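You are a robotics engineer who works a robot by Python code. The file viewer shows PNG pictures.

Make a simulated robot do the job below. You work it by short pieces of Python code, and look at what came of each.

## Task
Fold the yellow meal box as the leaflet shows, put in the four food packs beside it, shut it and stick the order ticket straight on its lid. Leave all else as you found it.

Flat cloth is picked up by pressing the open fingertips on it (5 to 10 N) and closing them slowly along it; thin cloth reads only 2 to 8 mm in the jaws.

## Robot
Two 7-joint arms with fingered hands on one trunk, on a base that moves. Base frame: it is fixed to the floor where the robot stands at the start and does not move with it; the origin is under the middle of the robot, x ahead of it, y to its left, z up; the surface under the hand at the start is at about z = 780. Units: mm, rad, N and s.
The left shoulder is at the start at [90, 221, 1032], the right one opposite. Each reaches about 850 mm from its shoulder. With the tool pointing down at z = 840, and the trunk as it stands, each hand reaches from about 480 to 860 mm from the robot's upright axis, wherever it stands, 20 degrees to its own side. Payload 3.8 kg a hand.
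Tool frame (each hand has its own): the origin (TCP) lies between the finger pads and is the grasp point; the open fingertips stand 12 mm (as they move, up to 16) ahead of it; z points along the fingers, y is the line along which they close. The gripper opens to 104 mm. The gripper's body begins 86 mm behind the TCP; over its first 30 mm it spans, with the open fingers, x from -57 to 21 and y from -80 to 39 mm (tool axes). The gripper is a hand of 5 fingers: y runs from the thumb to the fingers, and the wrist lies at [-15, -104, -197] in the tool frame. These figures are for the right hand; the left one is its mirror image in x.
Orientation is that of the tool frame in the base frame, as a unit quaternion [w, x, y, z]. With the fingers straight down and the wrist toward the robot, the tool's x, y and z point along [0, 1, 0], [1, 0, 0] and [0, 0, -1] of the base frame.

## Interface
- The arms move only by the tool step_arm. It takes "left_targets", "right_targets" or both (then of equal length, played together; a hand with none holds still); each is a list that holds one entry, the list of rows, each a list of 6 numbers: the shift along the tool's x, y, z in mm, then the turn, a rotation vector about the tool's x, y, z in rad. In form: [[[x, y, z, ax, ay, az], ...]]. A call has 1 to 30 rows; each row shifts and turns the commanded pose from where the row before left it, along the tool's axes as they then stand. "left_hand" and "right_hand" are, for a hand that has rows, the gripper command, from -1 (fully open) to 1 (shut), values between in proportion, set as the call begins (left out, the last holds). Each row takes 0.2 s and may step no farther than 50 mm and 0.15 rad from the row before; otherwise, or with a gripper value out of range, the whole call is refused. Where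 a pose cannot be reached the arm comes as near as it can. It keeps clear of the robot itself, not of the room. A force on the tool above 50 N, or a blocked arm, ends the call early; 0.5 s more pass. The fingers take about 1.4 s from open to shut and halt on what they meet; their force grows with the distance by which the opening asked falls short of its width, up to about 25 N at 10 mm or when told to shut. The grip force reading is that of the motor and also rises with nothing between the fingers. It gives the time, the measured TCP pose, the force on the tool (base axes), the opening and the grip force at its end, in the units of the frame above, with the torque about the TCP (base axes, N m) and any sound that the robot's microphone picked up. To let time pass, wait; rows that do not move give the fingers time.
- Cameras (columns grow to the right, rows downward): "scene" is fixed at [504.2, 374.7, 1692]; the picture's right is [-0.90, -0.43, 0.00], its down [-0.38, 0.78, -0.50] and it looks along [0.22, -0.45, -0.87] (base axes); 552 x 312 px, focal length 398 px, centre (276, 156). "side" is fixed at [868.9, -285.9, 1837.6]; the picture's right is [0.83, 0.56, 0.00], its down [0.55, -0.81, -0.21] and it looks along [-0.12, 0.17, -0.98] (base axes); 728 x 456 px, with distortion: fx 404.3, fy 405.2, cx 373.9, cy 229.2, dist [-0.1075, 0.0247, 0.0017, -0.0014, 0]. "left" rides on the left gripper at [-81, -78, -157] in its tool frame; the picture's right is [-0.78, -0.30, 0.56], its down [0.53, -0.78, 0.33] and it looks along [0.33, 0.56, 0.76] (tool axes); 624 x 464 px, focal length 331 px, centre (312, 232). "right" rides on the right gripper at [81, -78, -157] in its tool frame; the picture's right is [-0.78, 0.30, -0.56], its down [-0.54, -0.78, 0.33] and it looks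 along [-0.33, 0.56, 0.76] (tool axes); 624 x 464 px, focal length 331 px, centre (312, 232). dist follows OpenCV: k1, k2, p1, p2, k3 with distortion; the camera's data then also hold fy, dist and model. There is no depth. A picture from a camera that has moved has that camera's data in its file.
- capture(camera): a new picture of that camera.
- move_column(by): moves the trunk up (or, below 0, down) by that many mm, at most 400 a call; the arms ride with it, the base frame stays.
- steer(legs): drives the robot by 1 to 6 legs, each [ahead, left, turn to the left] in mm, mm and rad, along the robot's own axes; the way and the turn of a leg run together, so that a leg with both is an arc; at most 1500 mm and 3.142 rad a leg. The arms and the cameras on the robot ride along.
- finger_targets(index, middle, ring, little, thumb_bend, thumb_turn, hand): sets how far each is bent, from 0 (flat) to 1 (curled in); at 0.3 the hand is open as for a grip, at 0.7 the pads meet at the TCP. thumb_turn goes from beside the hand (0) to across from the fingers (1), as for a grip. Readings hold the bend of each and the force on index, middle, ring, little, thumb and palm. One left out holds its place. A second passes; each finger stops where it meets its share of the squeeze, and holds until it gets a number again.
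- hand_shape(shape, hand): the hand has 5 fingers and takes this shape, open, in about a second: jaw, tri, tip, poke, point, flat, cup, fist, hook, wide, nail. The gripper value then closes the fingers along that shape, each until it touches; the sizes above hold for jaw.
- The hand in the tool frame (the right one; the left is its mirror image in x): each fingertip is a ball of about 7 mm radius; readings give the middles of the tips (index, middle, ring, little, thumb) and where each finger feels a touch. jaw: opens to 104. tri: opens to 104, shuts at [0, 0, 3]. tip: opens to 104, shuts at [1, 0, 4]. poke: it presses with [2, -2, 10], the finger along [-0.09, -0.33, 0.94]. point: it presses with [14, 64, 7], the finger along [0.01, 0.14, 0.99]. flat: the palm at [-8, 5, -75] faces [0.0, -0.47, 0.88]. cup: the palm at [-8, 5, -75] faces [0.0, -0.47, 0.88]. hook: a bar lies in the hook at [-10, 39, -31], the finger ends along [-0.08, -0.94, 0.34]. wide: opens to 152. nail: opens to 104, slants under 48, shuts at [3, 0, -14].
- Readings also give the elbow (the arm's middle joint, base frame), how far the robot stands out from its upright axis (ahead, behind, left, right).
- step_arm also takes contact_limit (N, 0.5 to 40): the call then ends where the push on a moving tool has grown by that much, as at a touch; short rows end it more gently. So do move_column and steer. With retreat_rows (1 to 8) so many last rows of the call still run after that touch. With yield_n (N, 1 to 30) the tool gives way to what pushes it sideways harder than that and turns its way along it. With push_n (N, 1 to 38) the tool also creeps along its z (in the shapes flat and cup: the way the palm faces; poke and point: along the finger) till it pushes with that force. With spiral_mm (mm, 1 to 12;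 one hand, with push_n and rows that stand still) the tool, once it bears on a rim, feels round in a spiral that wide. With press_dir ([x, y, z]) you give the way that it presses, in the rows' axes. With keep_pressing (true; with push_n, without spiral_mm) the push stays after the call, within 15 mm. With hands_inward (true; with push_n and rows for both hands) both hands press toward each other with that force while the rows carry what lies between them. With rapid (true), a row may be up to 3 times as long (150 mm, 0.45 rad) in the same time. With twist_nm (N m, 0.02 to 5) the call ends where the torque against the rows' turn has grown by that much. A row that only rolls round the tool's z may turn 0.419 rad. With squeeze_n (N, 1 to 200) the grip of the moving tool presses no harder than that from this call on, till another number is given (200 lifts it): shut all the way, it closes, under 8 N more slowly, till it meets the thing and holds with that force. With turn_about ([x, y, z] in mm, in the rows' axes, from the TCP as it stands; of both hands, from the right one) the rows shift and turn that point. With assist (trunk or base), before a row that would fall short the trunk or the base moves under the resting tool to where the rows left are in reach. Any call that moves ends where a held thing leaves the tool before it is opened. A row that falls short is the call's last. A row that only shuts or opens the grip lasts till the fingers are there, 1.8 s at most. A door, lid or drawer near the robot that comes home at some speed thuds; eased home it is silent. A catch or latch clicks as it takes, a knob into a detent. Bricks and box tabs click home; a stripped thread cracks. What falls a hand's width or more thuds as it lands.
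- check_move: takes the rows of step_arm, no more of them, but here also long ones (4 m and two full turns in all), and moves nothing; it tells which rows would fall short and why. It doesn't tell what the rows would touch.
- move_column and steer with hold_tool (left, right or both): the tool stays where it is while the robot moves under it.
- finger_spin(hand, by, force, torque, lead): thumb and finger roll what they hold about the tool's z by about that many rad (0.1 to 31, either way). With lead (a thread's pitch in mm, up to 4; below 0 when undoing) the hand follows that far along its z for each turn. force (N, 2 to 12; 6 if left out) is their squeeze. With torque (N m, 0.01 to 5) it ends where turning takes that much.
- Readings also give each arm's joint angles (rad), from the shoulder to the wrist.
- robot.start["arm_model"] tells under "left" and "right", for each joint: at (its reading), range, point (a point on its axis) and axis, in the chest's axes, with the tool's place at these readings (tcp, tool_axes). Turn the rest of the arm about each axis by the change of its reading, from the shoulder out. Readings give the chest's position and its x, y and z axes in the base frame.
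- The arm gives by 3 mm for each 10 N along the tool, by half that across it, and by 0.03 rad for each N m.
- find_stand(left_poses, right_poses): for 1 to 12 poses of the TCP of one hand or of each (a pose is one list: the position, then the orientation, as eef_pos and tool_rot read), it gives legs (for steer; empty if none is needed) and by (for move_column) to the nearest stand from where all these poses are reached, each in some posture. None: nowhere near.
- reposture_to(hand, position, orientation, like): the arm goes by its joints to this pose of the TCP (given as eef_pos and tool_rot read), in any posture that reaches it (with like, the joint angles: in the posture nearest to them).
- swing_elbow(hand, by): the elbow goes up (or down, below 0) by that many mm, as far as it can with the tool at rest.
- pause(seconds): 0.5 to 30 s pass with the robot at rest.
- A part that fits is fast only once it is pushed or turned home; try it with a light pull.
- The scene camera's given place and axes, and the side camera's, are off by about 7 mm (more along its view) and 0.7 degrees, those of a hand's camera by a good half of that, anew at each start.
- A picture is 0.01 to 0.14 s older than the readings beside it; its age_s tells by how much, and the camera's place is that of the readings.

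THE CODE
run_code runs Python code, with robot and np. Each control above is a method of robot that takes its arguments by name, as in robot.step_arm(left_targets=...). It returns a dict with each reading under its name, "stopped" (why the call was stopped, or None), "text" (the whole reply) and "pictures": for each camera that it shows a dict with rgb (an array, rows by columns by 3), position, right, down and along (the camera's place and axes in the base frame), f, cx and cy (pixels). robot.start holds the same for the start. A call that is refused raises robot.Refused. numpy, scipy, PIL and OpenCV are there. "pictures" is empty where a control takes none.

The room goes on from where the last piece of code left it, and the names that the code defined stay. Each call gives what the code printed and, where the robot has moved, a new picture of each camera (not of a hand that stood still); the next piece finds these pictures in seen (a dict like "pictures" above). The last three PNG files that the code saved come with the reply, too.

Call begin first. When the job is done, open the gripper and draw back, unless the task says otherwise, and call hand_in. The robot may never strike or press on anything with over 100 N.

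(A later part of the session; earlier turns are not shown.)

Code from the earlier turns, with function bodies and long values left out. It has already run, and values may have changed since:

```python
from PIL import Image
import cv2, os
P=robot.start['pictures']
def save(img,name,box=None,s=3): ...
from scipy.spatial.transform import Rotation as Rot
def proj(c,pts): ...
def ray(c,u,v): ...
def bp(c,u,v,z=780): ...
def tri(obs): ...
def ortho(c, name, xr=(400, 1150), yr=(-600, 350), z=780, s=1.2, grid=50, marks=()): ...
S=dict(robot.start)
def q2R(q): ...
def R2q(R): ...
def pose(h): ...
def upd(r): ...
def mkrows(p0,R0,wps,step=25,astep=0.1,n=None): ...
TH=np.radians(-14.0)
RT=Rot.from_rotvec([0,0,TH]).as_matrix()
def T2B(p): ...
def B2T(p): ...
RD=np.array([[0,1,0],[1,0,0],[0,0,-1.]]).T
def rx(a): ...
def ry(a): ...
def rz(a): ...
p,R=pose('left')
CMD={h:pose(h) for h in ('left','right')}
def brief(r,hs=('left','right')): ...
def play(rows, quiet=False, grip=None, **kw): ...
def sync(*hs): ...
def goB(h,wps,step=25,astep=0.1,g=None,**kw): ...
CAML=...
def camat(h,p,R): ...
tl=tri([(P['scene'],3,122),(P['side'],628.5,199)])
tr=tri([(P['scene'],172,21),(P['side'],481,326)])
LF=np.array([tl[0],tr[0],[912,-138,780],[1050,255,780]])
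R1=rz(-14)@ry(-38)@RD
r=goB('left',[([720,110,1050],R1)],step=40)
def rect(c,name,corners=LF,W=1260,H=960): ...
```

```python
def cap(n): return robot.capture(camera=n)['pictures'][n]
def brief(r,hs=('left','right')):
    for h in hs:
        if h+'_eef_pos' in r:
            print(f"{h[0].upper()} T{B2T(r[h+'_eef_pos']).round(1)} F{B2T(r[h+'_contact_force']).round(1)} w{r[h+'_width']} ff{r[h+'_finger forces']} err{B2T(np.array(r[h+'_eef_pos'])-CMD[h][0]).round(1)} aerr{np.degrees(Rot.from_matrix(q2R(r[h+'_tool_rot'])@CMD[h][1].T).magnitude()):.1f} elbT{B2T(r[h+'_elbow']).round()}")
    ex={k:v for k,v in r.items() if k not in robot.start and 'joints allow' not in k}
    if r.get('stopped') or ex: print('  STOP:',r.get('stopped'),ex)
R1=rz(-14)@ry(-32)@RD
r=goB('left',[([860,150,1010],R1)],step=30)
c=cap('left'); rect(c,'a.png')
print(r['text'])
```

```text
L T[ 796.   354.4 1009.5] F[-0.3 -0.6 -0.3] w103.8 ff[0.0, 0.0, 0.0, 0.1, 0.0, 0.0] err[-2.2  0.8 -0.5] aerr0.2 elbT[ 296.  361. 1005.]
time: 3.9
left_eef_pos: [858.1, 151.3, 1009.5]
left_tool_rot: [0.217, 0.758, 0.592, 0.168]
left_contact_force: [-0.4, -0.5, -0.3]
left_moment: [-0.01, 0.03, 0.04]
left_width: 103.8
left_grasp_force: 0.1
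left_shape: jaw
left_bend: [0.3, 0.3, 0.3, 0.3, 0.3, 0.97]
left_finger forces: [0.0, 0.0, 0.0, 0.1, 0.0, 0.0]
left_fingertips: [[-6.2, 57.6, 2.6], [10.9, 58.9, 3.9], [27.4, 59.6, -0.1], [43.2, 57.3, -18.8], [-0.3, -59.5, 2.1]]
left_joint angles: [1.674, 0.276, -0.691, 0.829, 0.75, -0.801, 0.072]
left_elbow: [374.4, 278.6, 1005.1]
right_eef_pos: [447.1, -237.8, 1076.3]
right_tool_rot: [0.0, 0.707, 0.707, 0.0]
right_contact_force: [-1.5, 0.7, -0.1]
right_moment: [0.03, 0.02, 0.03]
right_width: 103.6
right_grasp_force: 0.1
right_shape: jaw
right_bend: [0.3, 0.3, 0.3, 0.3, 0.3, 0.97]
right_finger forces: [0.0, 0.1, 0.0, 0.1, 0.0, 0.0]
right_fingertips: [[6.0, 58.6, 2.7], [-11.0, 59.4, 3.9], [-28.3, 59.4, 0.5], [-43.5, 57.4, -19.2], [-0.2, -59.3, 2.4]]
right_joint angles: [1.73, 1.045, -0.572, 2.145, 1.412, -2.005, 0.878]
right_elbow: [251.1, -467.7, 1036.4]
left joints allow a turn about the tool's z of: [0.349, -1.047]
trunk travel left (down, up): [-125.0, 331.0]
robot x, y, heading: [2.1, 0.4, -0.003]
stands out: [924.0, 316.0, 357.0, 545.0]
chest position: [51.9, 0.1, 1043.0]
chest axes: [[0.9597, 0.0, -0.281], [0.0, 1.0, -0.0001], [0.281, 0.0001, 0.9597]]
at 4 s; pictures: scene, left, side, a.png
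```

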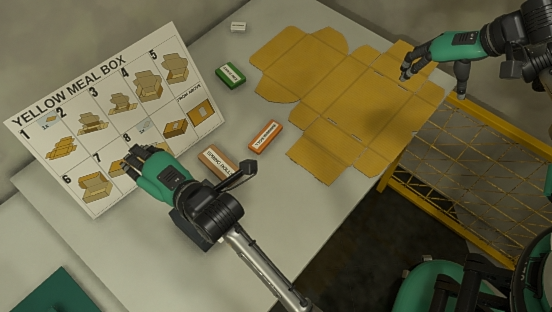

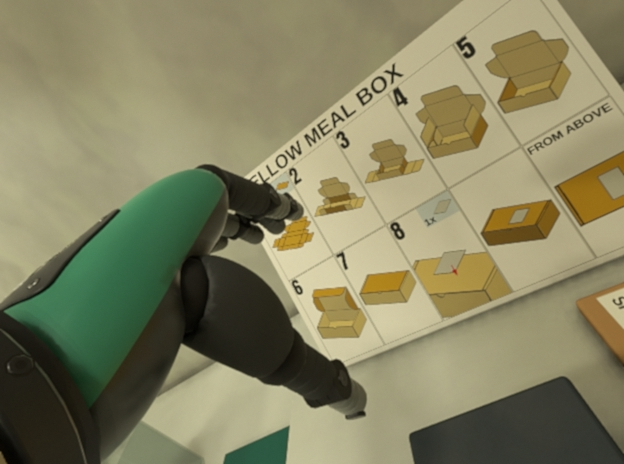

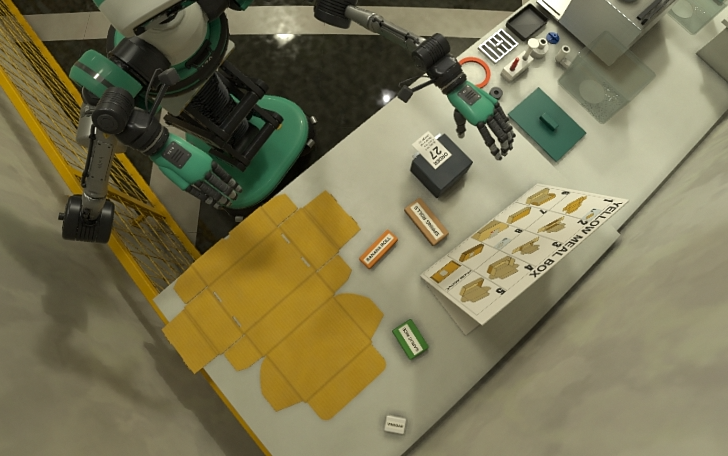

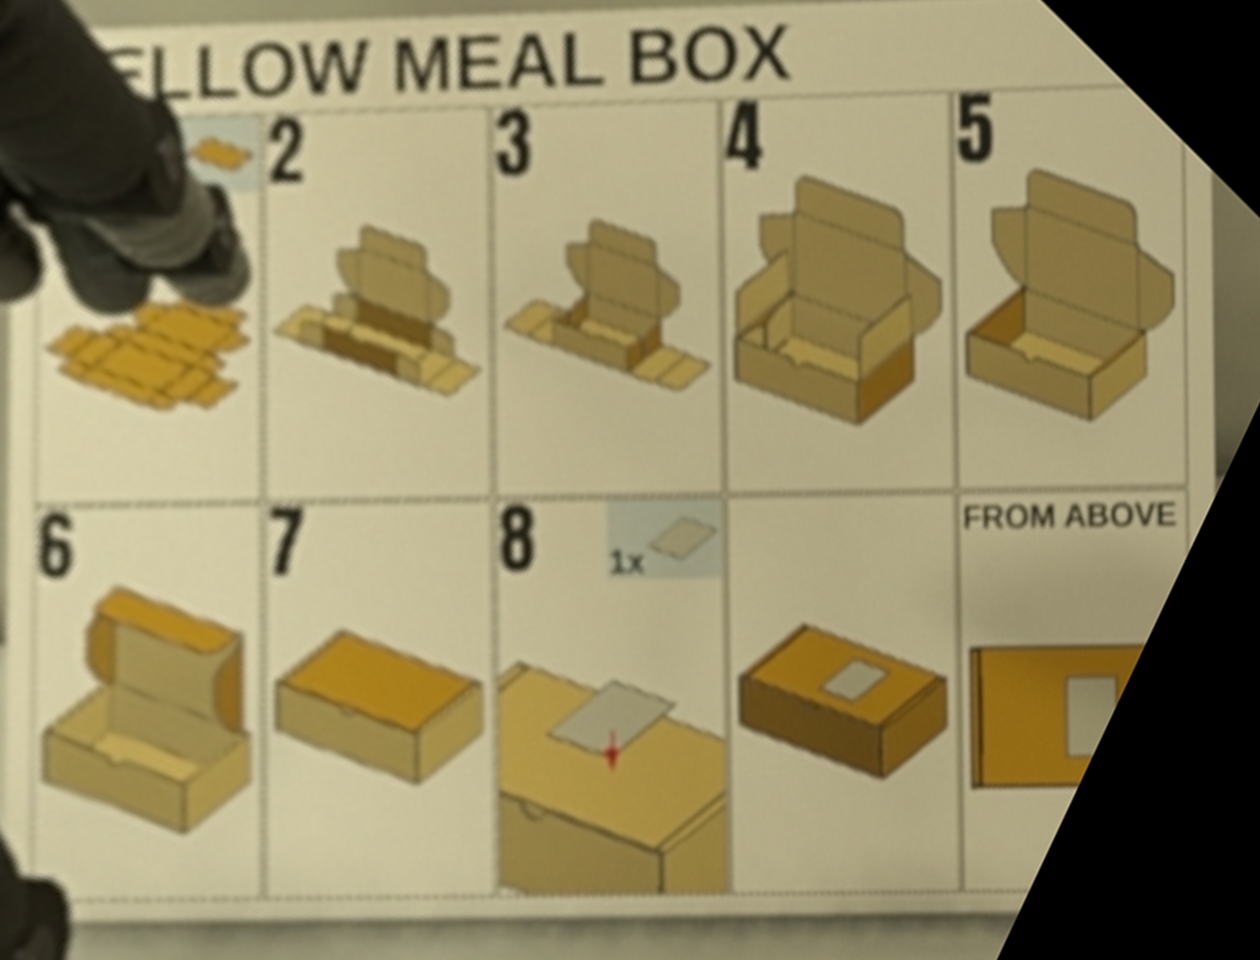

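```python
r=goB('left',[([680,30,1050],rz(-20)@ry(-25)@RD)],step=40)
c=cap('left'); rect(c,'a.png'); LEAF2=c
FT={}
for b in [0,0.1,0.2,0.3,0.4,0.5,0.6,0.7,0.85,1.0]:
    r=upd(robot.finger_targets(index=b,middle=b,ring=b,little=b,thumb_bend=0.0,thumb_turn=0.0,hand='right'))
    FT[b]=np.array(r['right_fingertips']); print(b,r['right_bend'],r['right_fingertips'])
r=upd(robot.finger_targets(index=0.1,middle=0.1,ring=0.1,little=0.1,hand='right'))
TT={}
for t in [0,0.5,1.0]:
  for b in [0,0.3,0.5,0.7,1.0]:
    r=upd(robot.finger_targets(thumb_bend=b,thumb_turn=t,hand='right'))
    TT[t,b]=np.array(r['right_fingertips'][4]); print(t,b,r['right_bend'][4:],r['right_fingertips'][4])
for sh in ['poke','point','flat','hook','fist','wide','tip','nail']:
    r=upd(robot.hand_shape(shape=sh,hand='right')); print(sh,r['right_bend'],r['right_fingertips'],r['right_eef_pos'],r['right_width'])
```

```text
L T[ 648.2  194.8 1049.5] F[ 0.7  0.4 -0.9] w103.8 ff[0.1, 0.0, 0.0, 0.0, 0.1, 0.0] err[-4.3  1.2 -0.5] aerr0.5 elbT[277. 389. 972.]
0 [0.21, 0.06, 0.01, 0.12, 0.15, 0.63] [[9.4, 70.6, -3.5], [-10.7, 98.8, -12.4], [-31.8, 96.5, -23.8], [-49.9, 68.0, -27.4], [51.2, -73.0, -14.9]]
0.1 [0.1, 0.1, 0.09, 0.09, 0.06, 0.3] [[10.0, 85.2, -12.8], [-11.0, 91.5, -8.0], [-30.3, 87.6, -12.7], [-48.9, 70.0, -29.9], [94.2, -63.0, -56.7]]
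0.2 [0.2, 0.2, 0.2, 0.19, 0.12, 0.01] [[8.3, 71.8, -3.9], [-10.7, 75.6, 1.5], [-28.5, 74.1, -4.8], [-46.5, 63.9, -24.2], [108.0, -41.8, -87.3]]
0.3 [0.32, 0.3, 0.3, 0.3, 0.01, 0.0] [[5.8, 58.1, 2.7], [-11.3, 60.8, 3.6], [-27.1, 60.1, 0.7], [-44.3, 56.4, -19.1], [107.2, -46.4, -88.3]]
0.4 [0.4, 0.4, 0.4, 0.39, 0.01, 0.0] [[6.2, 45.7, 4.1], [-10.7, 45.4, 4.4], [-28.1, 47.3, -0.5], [-43.1, 47.5, -14.8], [107.2, -46.4, -88.3]]
0.5 [0.5, 0.5, 0.5, 0.41, 0.01, 0.0] [[5.8, 33.0, 3.5], [-10.8, 33.2, 4.1], [-27.9, 34.0, -0.1], [-45.1, 44.9, -13.4], [107.2, -46.4, -88.3]]
0.6 [0.59, 0.6, 0.6, 0.45, 0.01, 0.0] [[6.0, 20.4, 3.7], [-10.6, 20.2, 4.3], [-27.8, 20.5, 0.1], [-46.0, 40.2, -11.9], [107.2, -46.4, -88.3]]
0.7 [0.7, 0.7, 0.7, 0.55, 0.01, 0.0] [[5.8, 6.9, 4.5], [-11.2, 7.7, 4.0], [-26.5, 8.2, 0.0], [-42.7, 24.4, -8.5], [107.2, -46.4, -88.3]]
0.85 [0.78, 0.81, 0.81, 0.63, 0.01, 0.0] [[3.6, -9.9, -9.9], [-10.6, -13.0, -17.1], [-24.0, -14.6, -20.7], [-40.2, 13.8, -9.0], [107.2, -46.4, -88.3]]
1.0 [0.87, 0.92, 0.92, 0.73, 0.01, 0.0] [[4.0, -17.9, -30.1], [-10.0, -17.2, -43.0], [-23.2, -21.9, -47.0], [-41.0, -3.0, -13.5], [107.2, -46.4, -88.3]]
0 0 [0.01, 0.0] [107.2, -46.4, -88.3]
0 0.3 [0.34, 0.03] [106.9, -28.9, -79.7]
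0 0.5 [0.4, 0.09] [101.2, -3.4, -74.7]
0 0.7 [0.33, 0.09] [96.0, 13.6, -67.3]
0 1.0 [0.97, 0.25] [57.5, 41.2, -52.5]
0.5 0 [0.14, 0.38] [75.7, -64.3, -29.2]
0.5 0.3 [0.3, 0.5] [70.5, -56.4, -21.6]
0.5 0.5 [0.19, 0.6] [69.0, -44.7, -17.8]
0.5 0.7 [0.75, 0.47] [61.7, -11.6, -11.4]
0.5 1.0 [1.0, 0.28] [32.5, 38.4, -41.2]
1.0 0 [0.18, 0.42] [76.8, -62.4, -29.5]
1.0 0.3 [0.32, 0.93] [14.9, -61.1, 0.7]
1.0 0.5 [0.33, 1.0] [0.1, -49.1, 2.8]
1.0 0.7 [0.8, 1.0] [-3.8, -20.8, 6.4]
1.0 1.0 [1.0, 0.75] [10.2, 27.7, -18.3]
poke [0.66, 0.9, 0.92, 0.92, 1.0, 0.96] [[0.5, 6.8, 5.0], [-8.9, -2.8, -41.9], [-25.4, -7.5, -49.3], [-38.4, -9.3, -56.7], [9.7, 0.2, -38.5]] [446.8, -237.9, 1076.5] 0.0
point [0.26, 0.96, 0.97, 0.96, 0.97, 0.6] [[13.8, 66.5, -2.0], [-10.0, -8.1, -52.0], [-25.0, -9.7, -56.6], [-36.7, -10.2, -62.2], [17.4, 32.0, -25.2]] [446.8, -238.0, 1076.5] 0.0
flat [0.01, 0.06, 0.05, 0.18, 0.33, 0.1] [[11.0, 93.8, -21.8], [-11.7, 97.7, -11.1], [-31.6, 91.7, -17.9], [-53.3, 65.3, -26.7], [42.9, 56.2, -48.8]] [447.0, -238.0, 1076.3] 0.0
hook [0.58, 0.5, 0.53, 0.61, 0.75, 0.14] [[8.4, 33.8, -16.3], [-10.1, 38.7, -8.7], [-28.7, 34.4, -13.4], [-47.1, 26.2, -28.2], [49.0, 48.5, -41.9]] [446.9, -238.0, 1076.4] 40.2
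fist [0.97, 0.96, 0.98, 0.96, 0.88, 0.66] [[6.6, -6.2, -53.6], [-10.3, -8.0, -52.2], [-24.2, -9.7, -59.9], [-35.9, -10.9, -60.7], [21.3, 19.9, -18.7]] [446.8, -238.0, 1076.5] 0.0
wide [0.19, 0.18, 0.2, 0.12, 0.0, 0.82] [[5.9, 77.3, -11.3], [-11.4, 80.0, -10.8], [-27.8, 73.9, -10.7], [-45.5, 69.9, -29.7], [5.7, -82.5, -11.4]] [447.0, -238.0, 1076.4] 126.8
tip [0.31, 0.91, 0.94, 0.91, 0.34, 0.98] [[-0.5, 58.9, 2.8], [-9.8, -2.6, -43.4], [-25.2, -6.7, -52.8], [-36.6, -9.4, -55.0], [1.2, -60.5, 1.9]] [446.8, -238.0, 1076.4] 91.4
nail [0.31, 0.93, 0.95, 0.96, 0.33, 0.97] [[-0.5, 58.9, 2.8], [-9.2, -4.0, -47.0], [-25.0, -7.0, -55.9], [-37.2, -7.9, -62.3], [-0.4, -58.9, 1.6]] [446.9, -238.0, 1076.4] 96.8
at 48 s; pictures: scene, right, left, side, a.png
```

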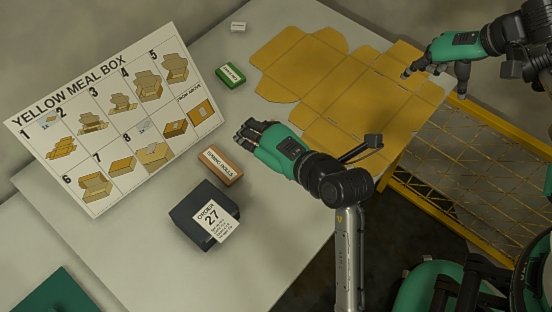

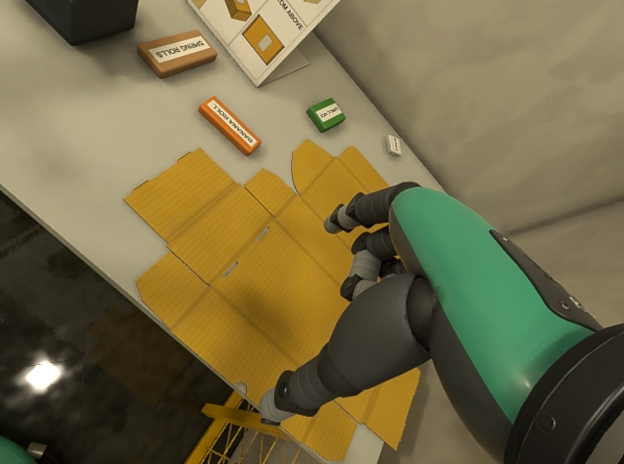

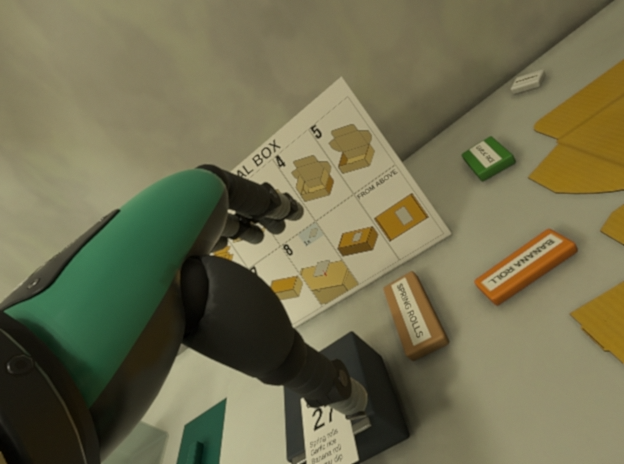

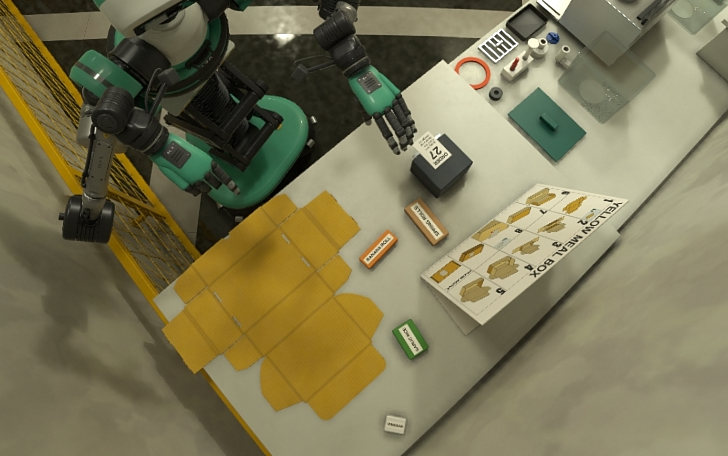

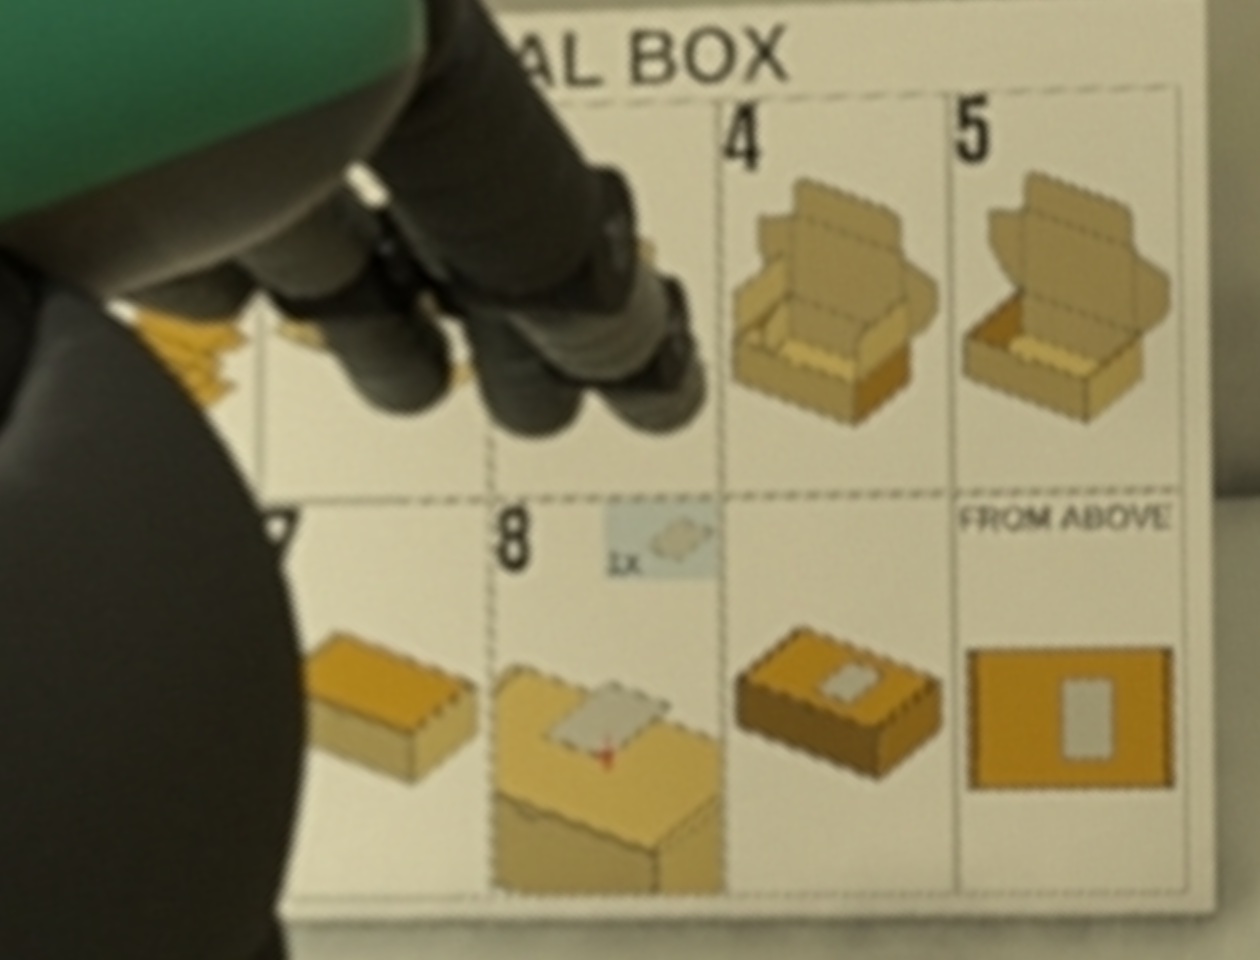

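```python
def hold(h,n=3,g=None,**kw): return play({h:[[0]*6]*n},grip=None if g is None else {h:g},**kw)
ims=[]
for g in [-1,0,0.3,0.6,1.0]:
    r=hold('right',8,g=g,quiet=True); print(g,r['right_width'],r['right_fingertips'][0],r['right_fingertips'][4])
    c=cap('right'); ims.append(c['rgb'][160:440,230:430])
save(np.concatenate(ims[:3],1),'a.png',s=2.5);save(np.concatenate(ims[3:],1),'b.png',s=3.5)
```

```text
-1 96.8 [-0.5, 58.9, 2.8] [-0.4, -58.9, 1.6]
0 52.2 [-0.8, 33.1, -11.0] [0.2, -34.5, -11.9]
0.3 35.2 [2.6, 24.8, -13.9] [1.0, -25.9, -15.0]
0.6 21.4 [2.5, 18.1, -13.6] [2.4, -17.7, -17.0]
1.0 0.1 [4.0, 2.8, -13.8] [2.1, -7.3, -15.1]
at 63 s; pictures: scene, right, side, a.png, b.png
```

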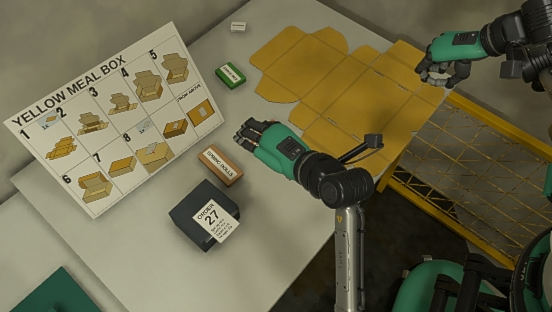

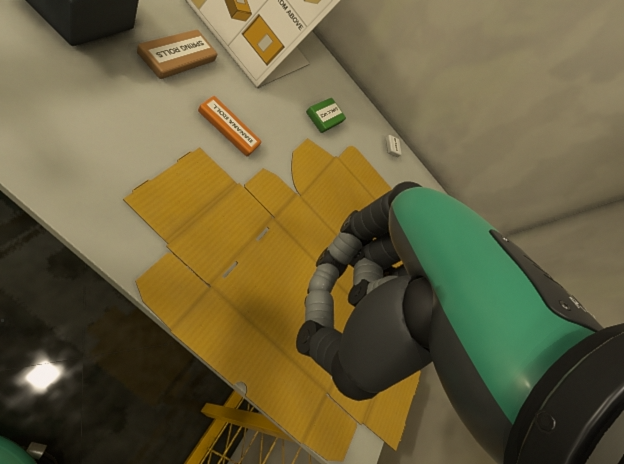

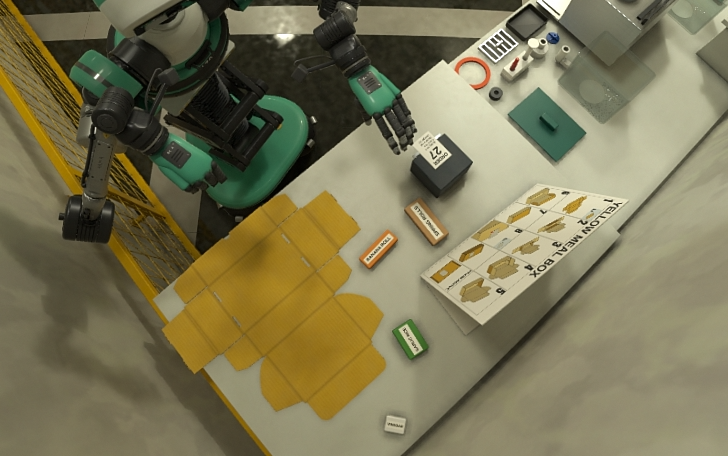

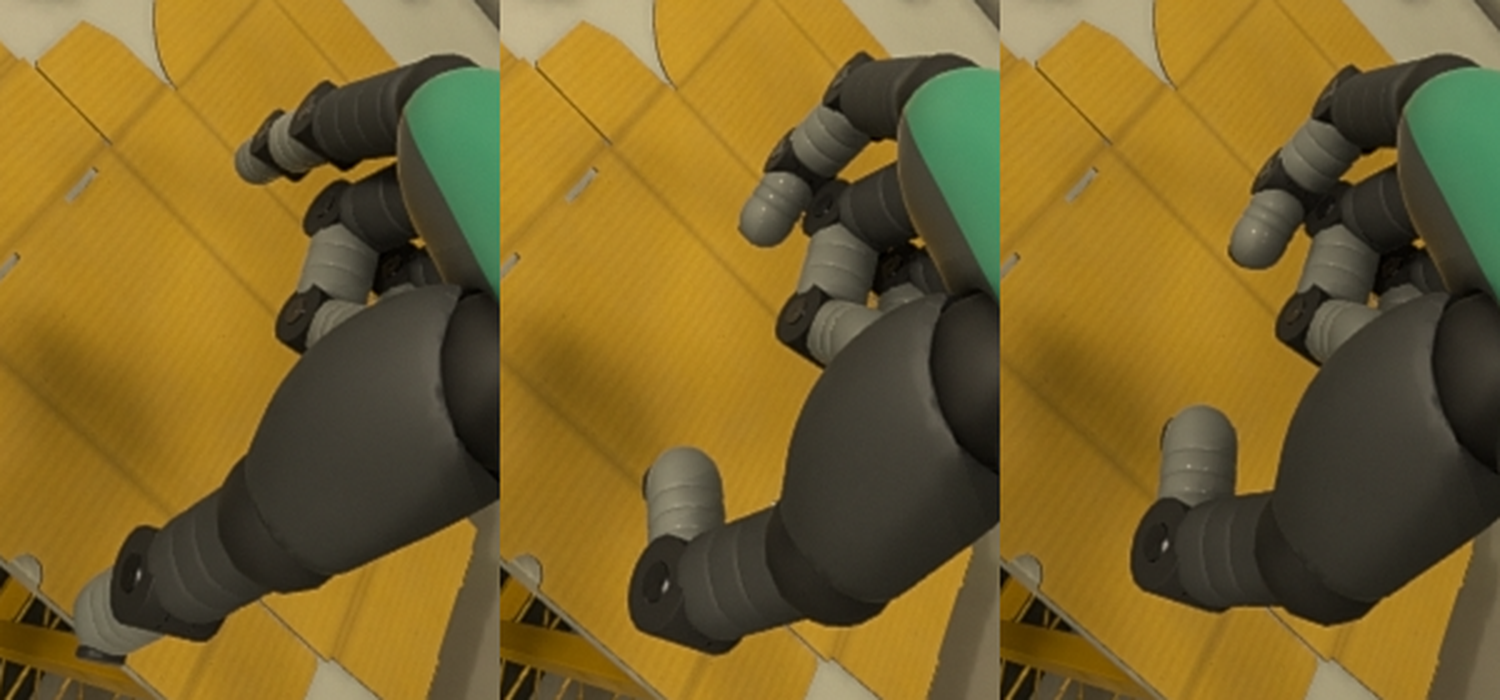

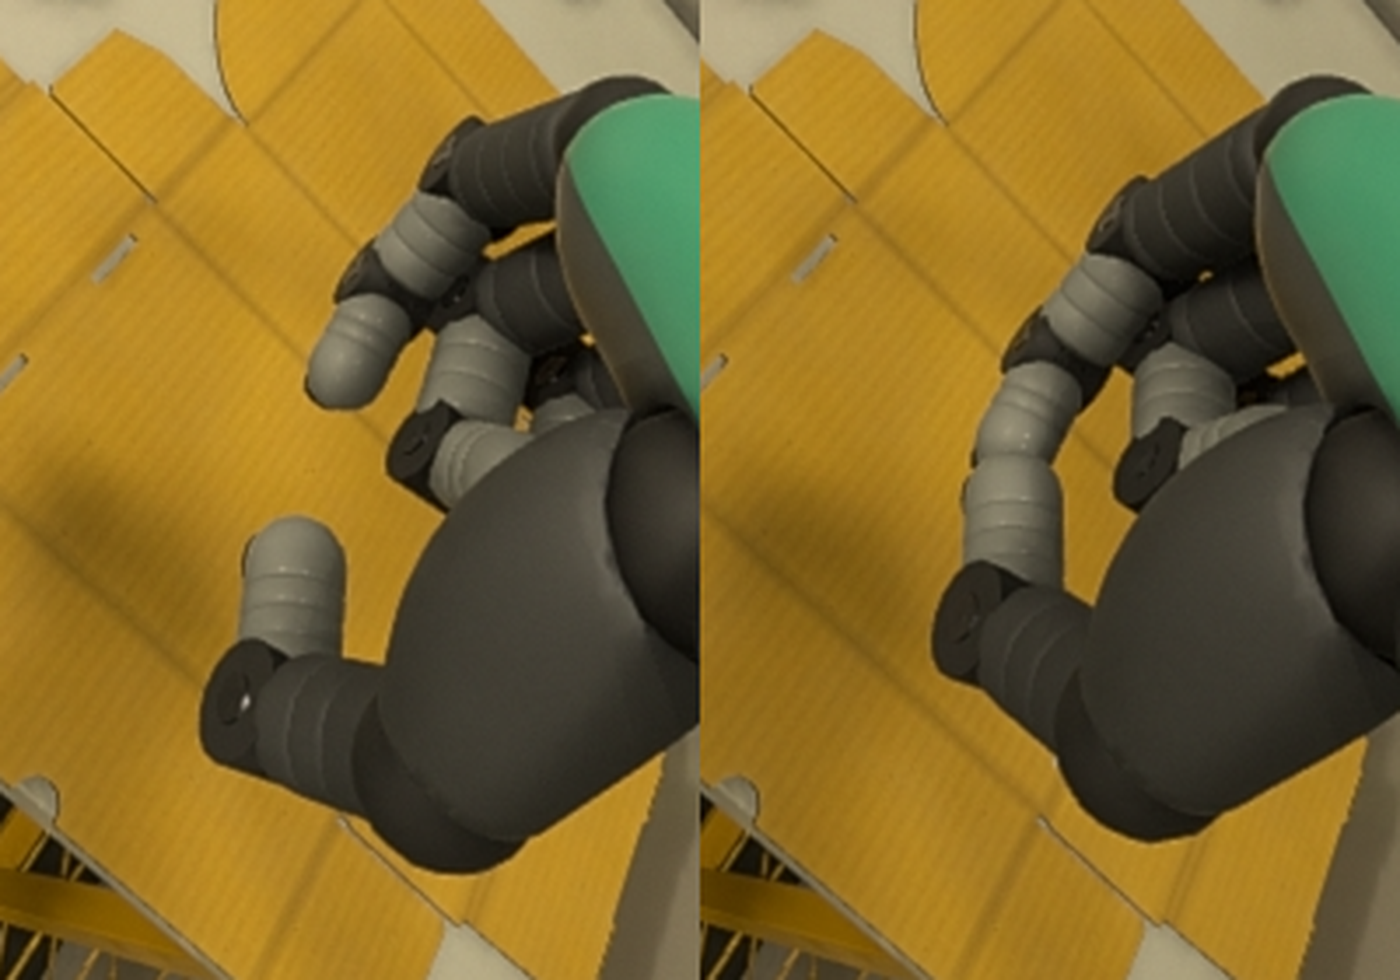

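```python
AM=robot.start['arm_model']
def chest(S_=None):
    S_=S_ or S
    return np.array(S_['chest position'],float),np.array(S_['chest axes'],float).T
def rodr(a,t):
    K=np.array([[0,-a[2],a[1]],[a[2],0,-a[0]],[-a[1],a[0],0]]); return np.eye(3)+np.sin(t)*K+(1-np.cos(t))*K@K
for h in AM:
    AM[h]['P']=np.array(AM[h]['point']); A=np.array(AM[h]['axis']); AM[h]['A']=A/np.linalg.norm(A,axis=1)[:,None]
def fk(h,q,ch=None):
    m=AM[h]; cp,cR=ch or chest(); R=cR.copy(); t=cp.copy(); pts=[];axs=[]
    for i in range(7):
        pts.append(R@m['P'][i]+t); axs.append(R@m['A'][i])
        Ri=rodr(m['A'][i],q[i]-m['at'][i]); t=t+R@(m['P'][i]-Ri@m['P'][i]); R=R@Ri
    return R@np.array(m['tcp'])+t,R@np.array(m['tool_axes']).T,np.array(pts),np.array(axs)
for h in ('left','right'):
    p,R,pts,_=fk(h,S[h+'_joint angles']); print(p-pose(h)[0],np.degrees(Rot.from_matrix(R@pose(h)[1].T).magnitude()),pts[3]-S[h+'_elbow'])
def goT(h,wps,**kw): return goB(h,[(T2B(p),RT@R) for p,R in wps],**kw)
def poseT(h): p,R=pose(h); return B2T(p),RT.T@R
def cmdT(h): p,R=CMD[h]; return B2T(p),RT.T@R
r=upd(robot.hand_shape(shape='jaw',hand='right'))
r=goT('left',[([640,90,1080],rz(-55)@ry(-30)@RD)],step=40)
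CW=cap('left')
```

```text
[0.37 0.23 1.11] 0.08616415386078871 [2.   0.39 1.54]
[-1.21 -1.65  0.36] 0.16185667939834839 [ 2.09 -1.41  3.44]
L T[ 637.5   89.8 1080.1] F[0.4 0.3 0.6] w103.8 ff[0.1, 0.0, 0.0, 0.1, 0.0, 0.0] err[-2.5 -0.2  0.1] aerr0.1 elbT[304. 342. 986.]
at 67 s; pictures: scene, right, left, side
```

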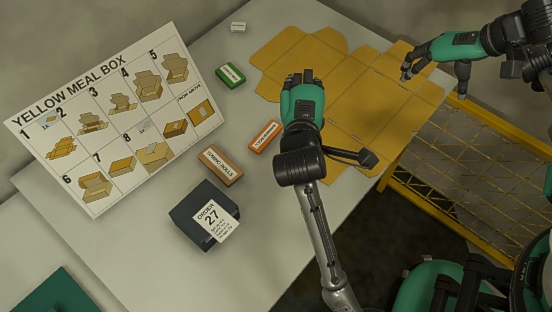

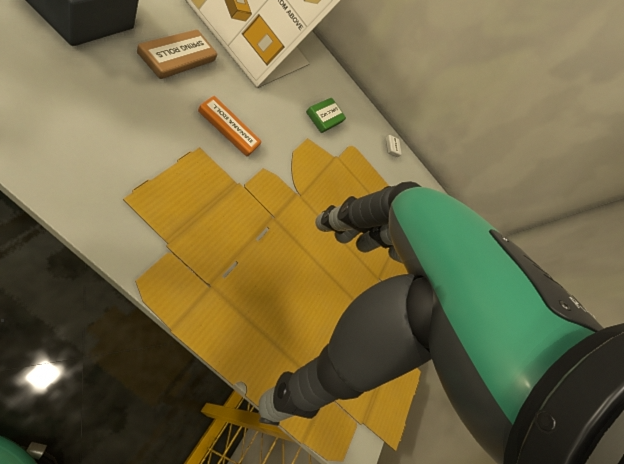

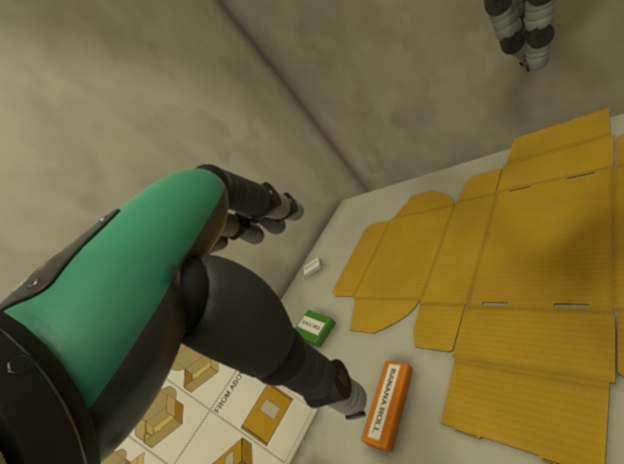

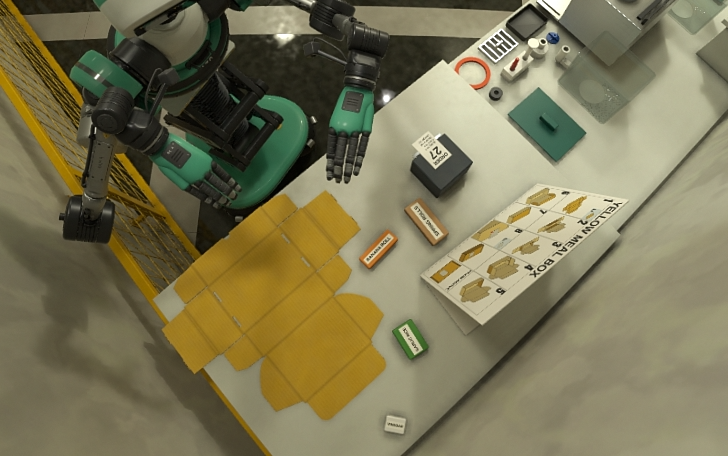

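```python
def inT(c):
    d=dict(c)
    for k in ('position','right','down','along'): d[k]=B2T(c[k])
    return d
def line2(c,uv):
    d=RT.T@ray(c,*uv); o=B2T(c['position']); return o[:2],d[:2]
for a,b in [((366,189),(520,225)),((260,55),(620,201))]:
    o1,d1=line2(CW,a); o2,d2=line2(P['right'],b)
    t=np.linalg.solve(np.c_[d1,-d2],o2-o1); print(o1+t[0]*d1)
print(B2T(bp(CW,340,201)),B2T(bp(CW,500,150)))
ortho(inT(CW),'a.png',xr=(460,1120),yr=(-560,160),s=1.7)
ortho(inT(seen['right']),'b.png',xr=(460,1120),yr=(-560,160),s=1.7);
```

```text
[1197.21 -583.17]
[1269.64 -655.01]
[1238.14 -498.55  780.  ] [ 751.56 -500.83  780.  ]
at 67 s; pictures: a.png, b.png
```

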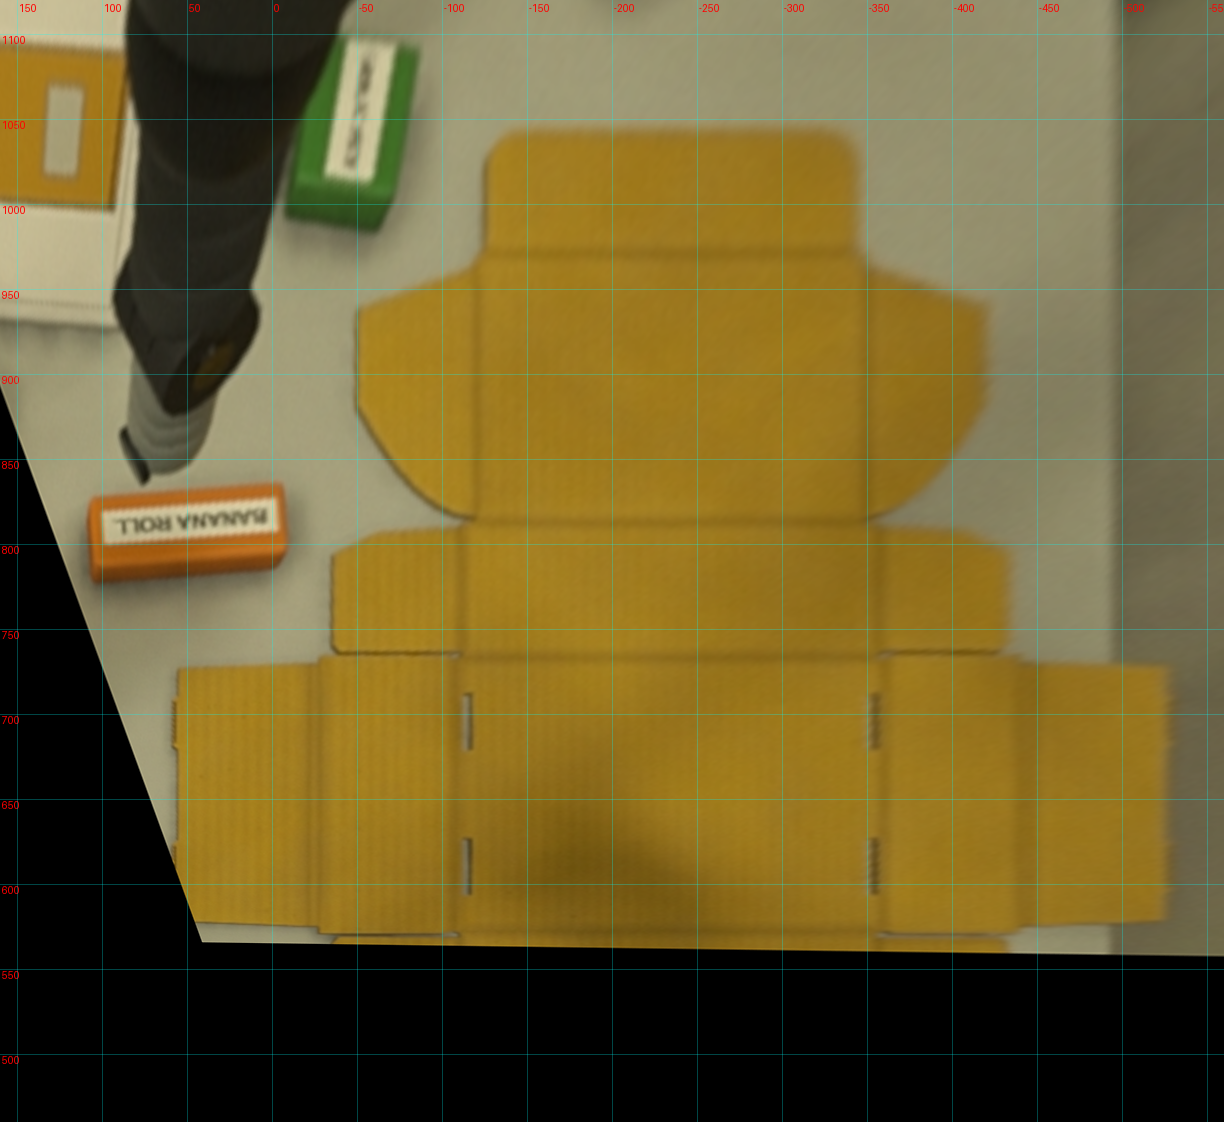

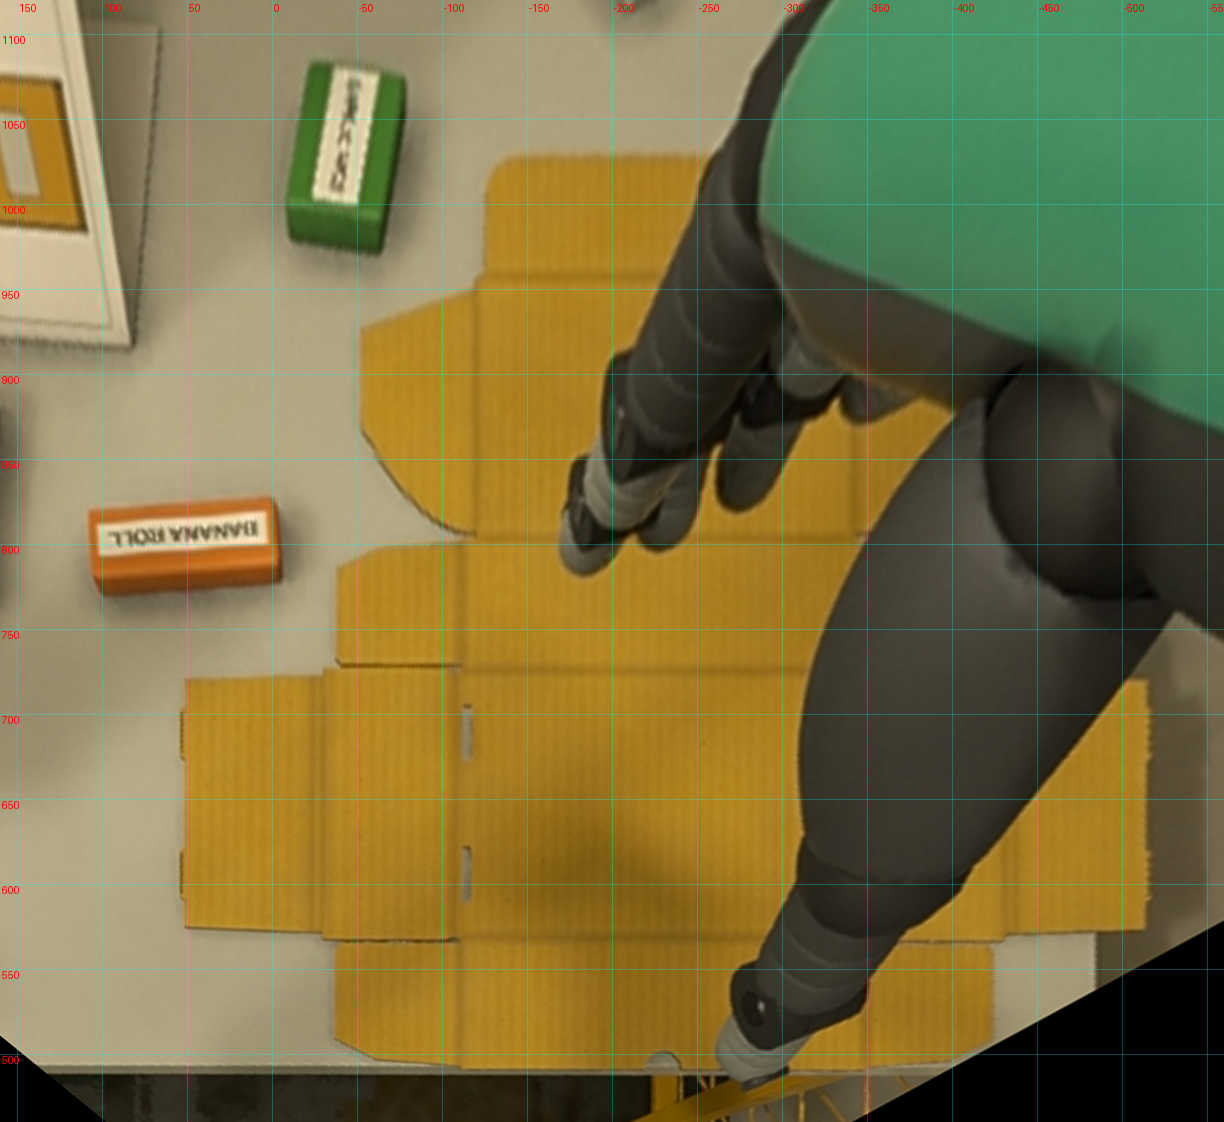

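```python
VIEWS=[('left',CW,poseT('left')),('right',seen['right'],poseT('right'))]
r=goT('left',[([600,230,1060],rz(-70)@ry(-10)@RD)],step=40)
VIEWS.append(('left',cap('left'),poseT('left')))
r=goT('right',[([640,-290,1060],rz(20)@ry(-15)@RD)],step=30)
VIEWS.append(('right',cap('right'),poseT('right')))
print(S['stands out'],S['right_joint angles'])
```

```text
L T[ 596.5  230.2 1061. ] F[ 0.3 -0.4 -0.5] w103.8 ff[0.1, 0.0, 0.0, 0.0, 0.1, 0.0] err[-3.5  0.2  1. ] aerr0.3 elbT[ 293.  368. 1045.]
R T[ 641.1 -291.9 1058. ] F[-0.7  0.6 -0.9] w97.5 ff[0.1, 0.0, 0.0, 0.0, 0.0, 0.1] err[ 1.1 -1.9 -2. ] aerr0.4 elbT[ 247. -465. 1046.]
[697.0, 316.0, 363.0, 570.0] [1.454, 1.517, -0.599, 1.761, 1.536, -1.244, 0.141]
at 74 s; pictures: scene, right, left, side
```

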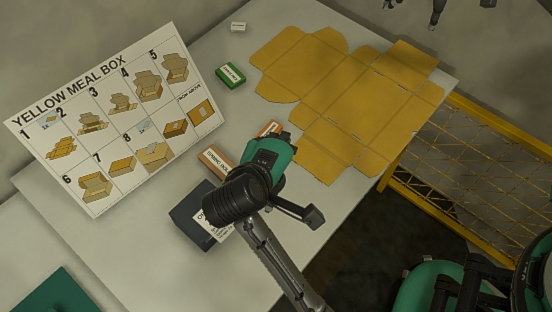

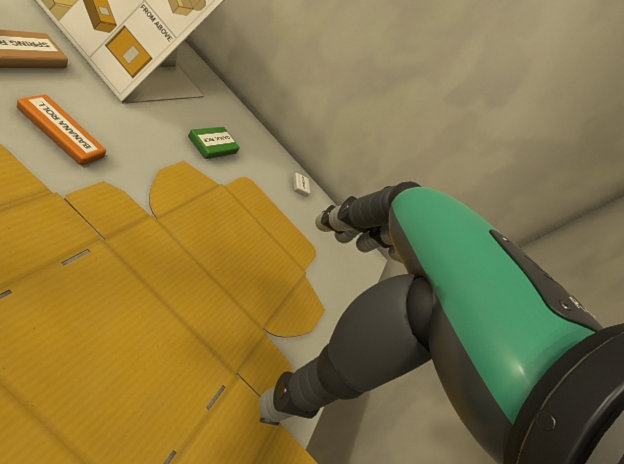

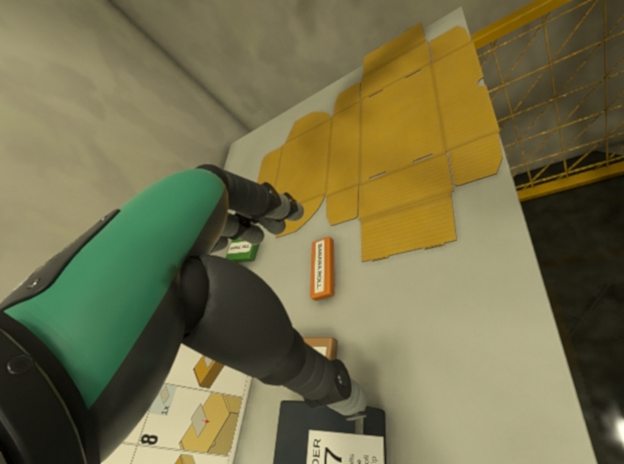

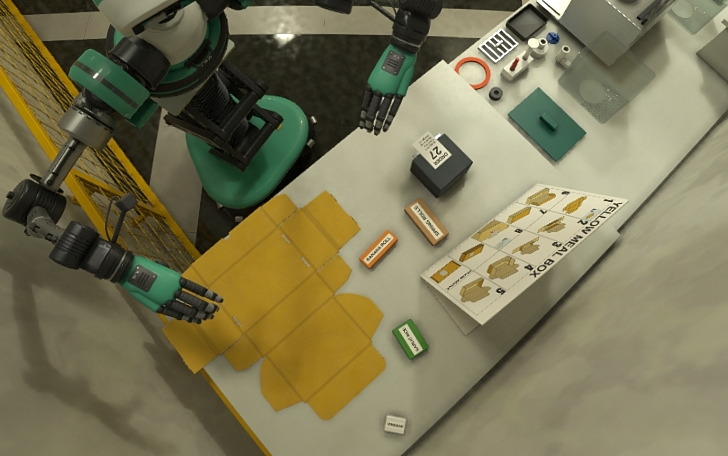

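```python
r=upd(robot.swing_elbow(hand='right',by=-120)); brief(r,['right']); print(r['stands out'])
r=upd(robot.move_column(by=120)); sync(); brief(r); print(r['stands out'],r['chest position'],r['chest axes'])
VIEWS.append(('left',cap('left'),poseT('left')));VIEWS.append(('right',cap('right'),poseT('right')))
r=goT('right',[([600,-260,1060],rz(0)@ry(0)@RD)],step=30); print(r['stands out'],S['right_joint angles'])
VIEWS.append(('right',cap('right'),poseT('right')))
```

```text
R T[ 641.1 -291.5 1057.5] F[0.  0.6 0.1] w97.5 ff[0.0, 0.0, 0.0, 0.1, 0.1, 0.0] err[ 1.1 -1.5 -2.5] aerr0.4 elbT[ 359. -359.  925.]
[697.0, 316.0, 362.0, 510.0]
L T[ 599.3  230.  1178.3] F[-0.5 -0.   0.1] w103.8 ff[0.0, 0.0, 0.0, 0.0, 0.0, 0.1] err[0. 0. 0.] aerr0.0 elbT[ 263.  297. 1238.]
R T[ 641.5 -290.3 1176.6] F[ 0.4  0.1 -0.3] w97.5 ff[0.1, 0.1, 0.1, 0.0, 0.0, 0.0] err[0. 0. 0.] aerr0.0 elbT[ 313. -378. 1075.]
[700.0, 316.0, 295.0, 510.0] [5.9, -0.5, 1171.8] [[0.9927, 0.0, -0.1207], [0.0, 1.0, 0.0002], [0.1207, -0.0002, 0.9927]]
R T[ 598.2 -260.2 1064.5] F[-0.2  0.   0. ] w97.5 ff[0.0, 0.0, 0.1, 0.0, 0.0, 0.0] err[-1.8 -0.2  4.5] aerr0.4 elbT[ 288. -380. 1028.]
[699.0, 316.0, 295.0, 513.0] [0.759, 0.84, 0.007, 1.885, 0.717, -1.819, 0.389]
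at 84 s; pictures: scene, right, left, side
```

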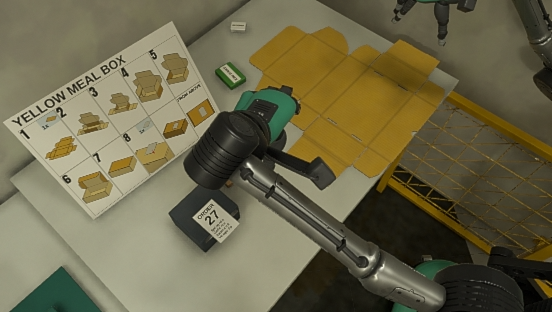

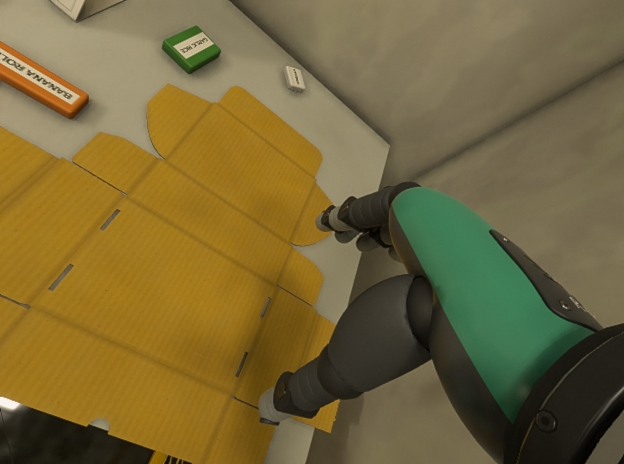

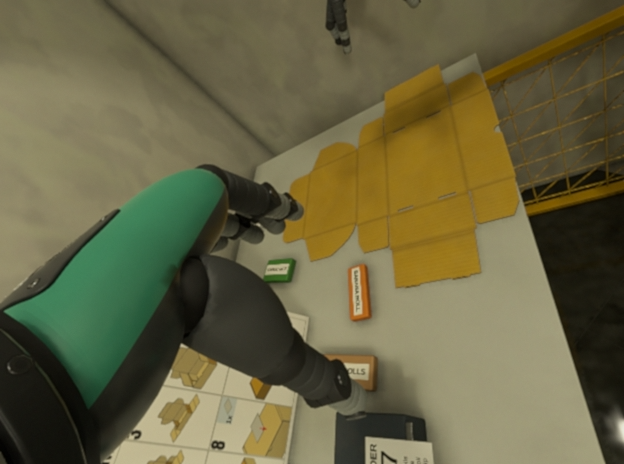

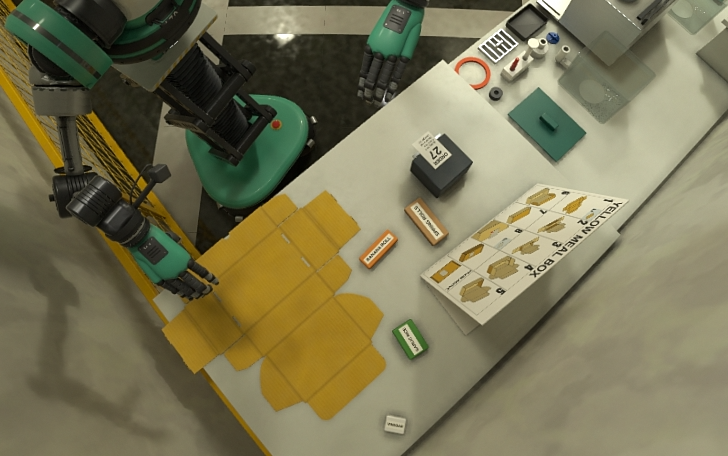

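```python
r=goT('left',[([560,330,1100],rz(-50)@ry(-10)@RD)],step=40)
r=goT('right',[([600,-120,1080],rz(5)@ry(0)@RD)],step=30)
VIEWS.append(('right',cap('right'),poseT('right')))
r=upd(robot.steer(legs=[[0,0,-0.2415-0.05],[90,0,0]])); sync(); brief(r); print(r['stands out'],r['robot x, y, heading'],B2T(r['chest position']))
VIEWS.append(('left',cap('left'),poseT('left')));VIEWS.append(('right',cap('right'),poseT('right')))
```

```text
L T[ 556.5  331.3 1103.1] F[ 0.2 -0.7 -0.8] w103.8 ff[0.1, 0.0, 0.0, 0.0, 0.0, 0.1] err[-3.5  1.3  3.1] aerr0.4 elbT[ 216.  390. 1088.]
R T[ 600.7 -119.3 1083.8] F[ 0.3  0.1 -0.2] w97.5 ff[0.0, 0.1, 0.1, 0.1, 0.0, 0.1] err[0.7 0.7 3.8] aerr0.7 elbT[ 340. -313. 1049.]
L T[ 723.1  152.4 1101.4] F[ 0.3 -0.4 -0.1] w103.8 ff[0.0, 0.0, 0.1, 0.1, 0.1, 0.1] err[0. 0. 0.] aerr0.0 elbT[ 414.  311. 1089.]
R T[ 635.2 -292.3 1082.1] F[ 1.  -0.4 -0.7] w97.5 ff[0.1, 0.0, 0.1, 0.0, 0.0, 0.0] err[0. 0. 0.] aerr0.0 elbT[ 327. -402. 1048.]
[693.0, 393.0, 396.0, 464.0] [90.7, -25.9, -0.294] [  98.68   -5.18 1172.7 ]
at 95 s; pictures: scene, right, left, side
```

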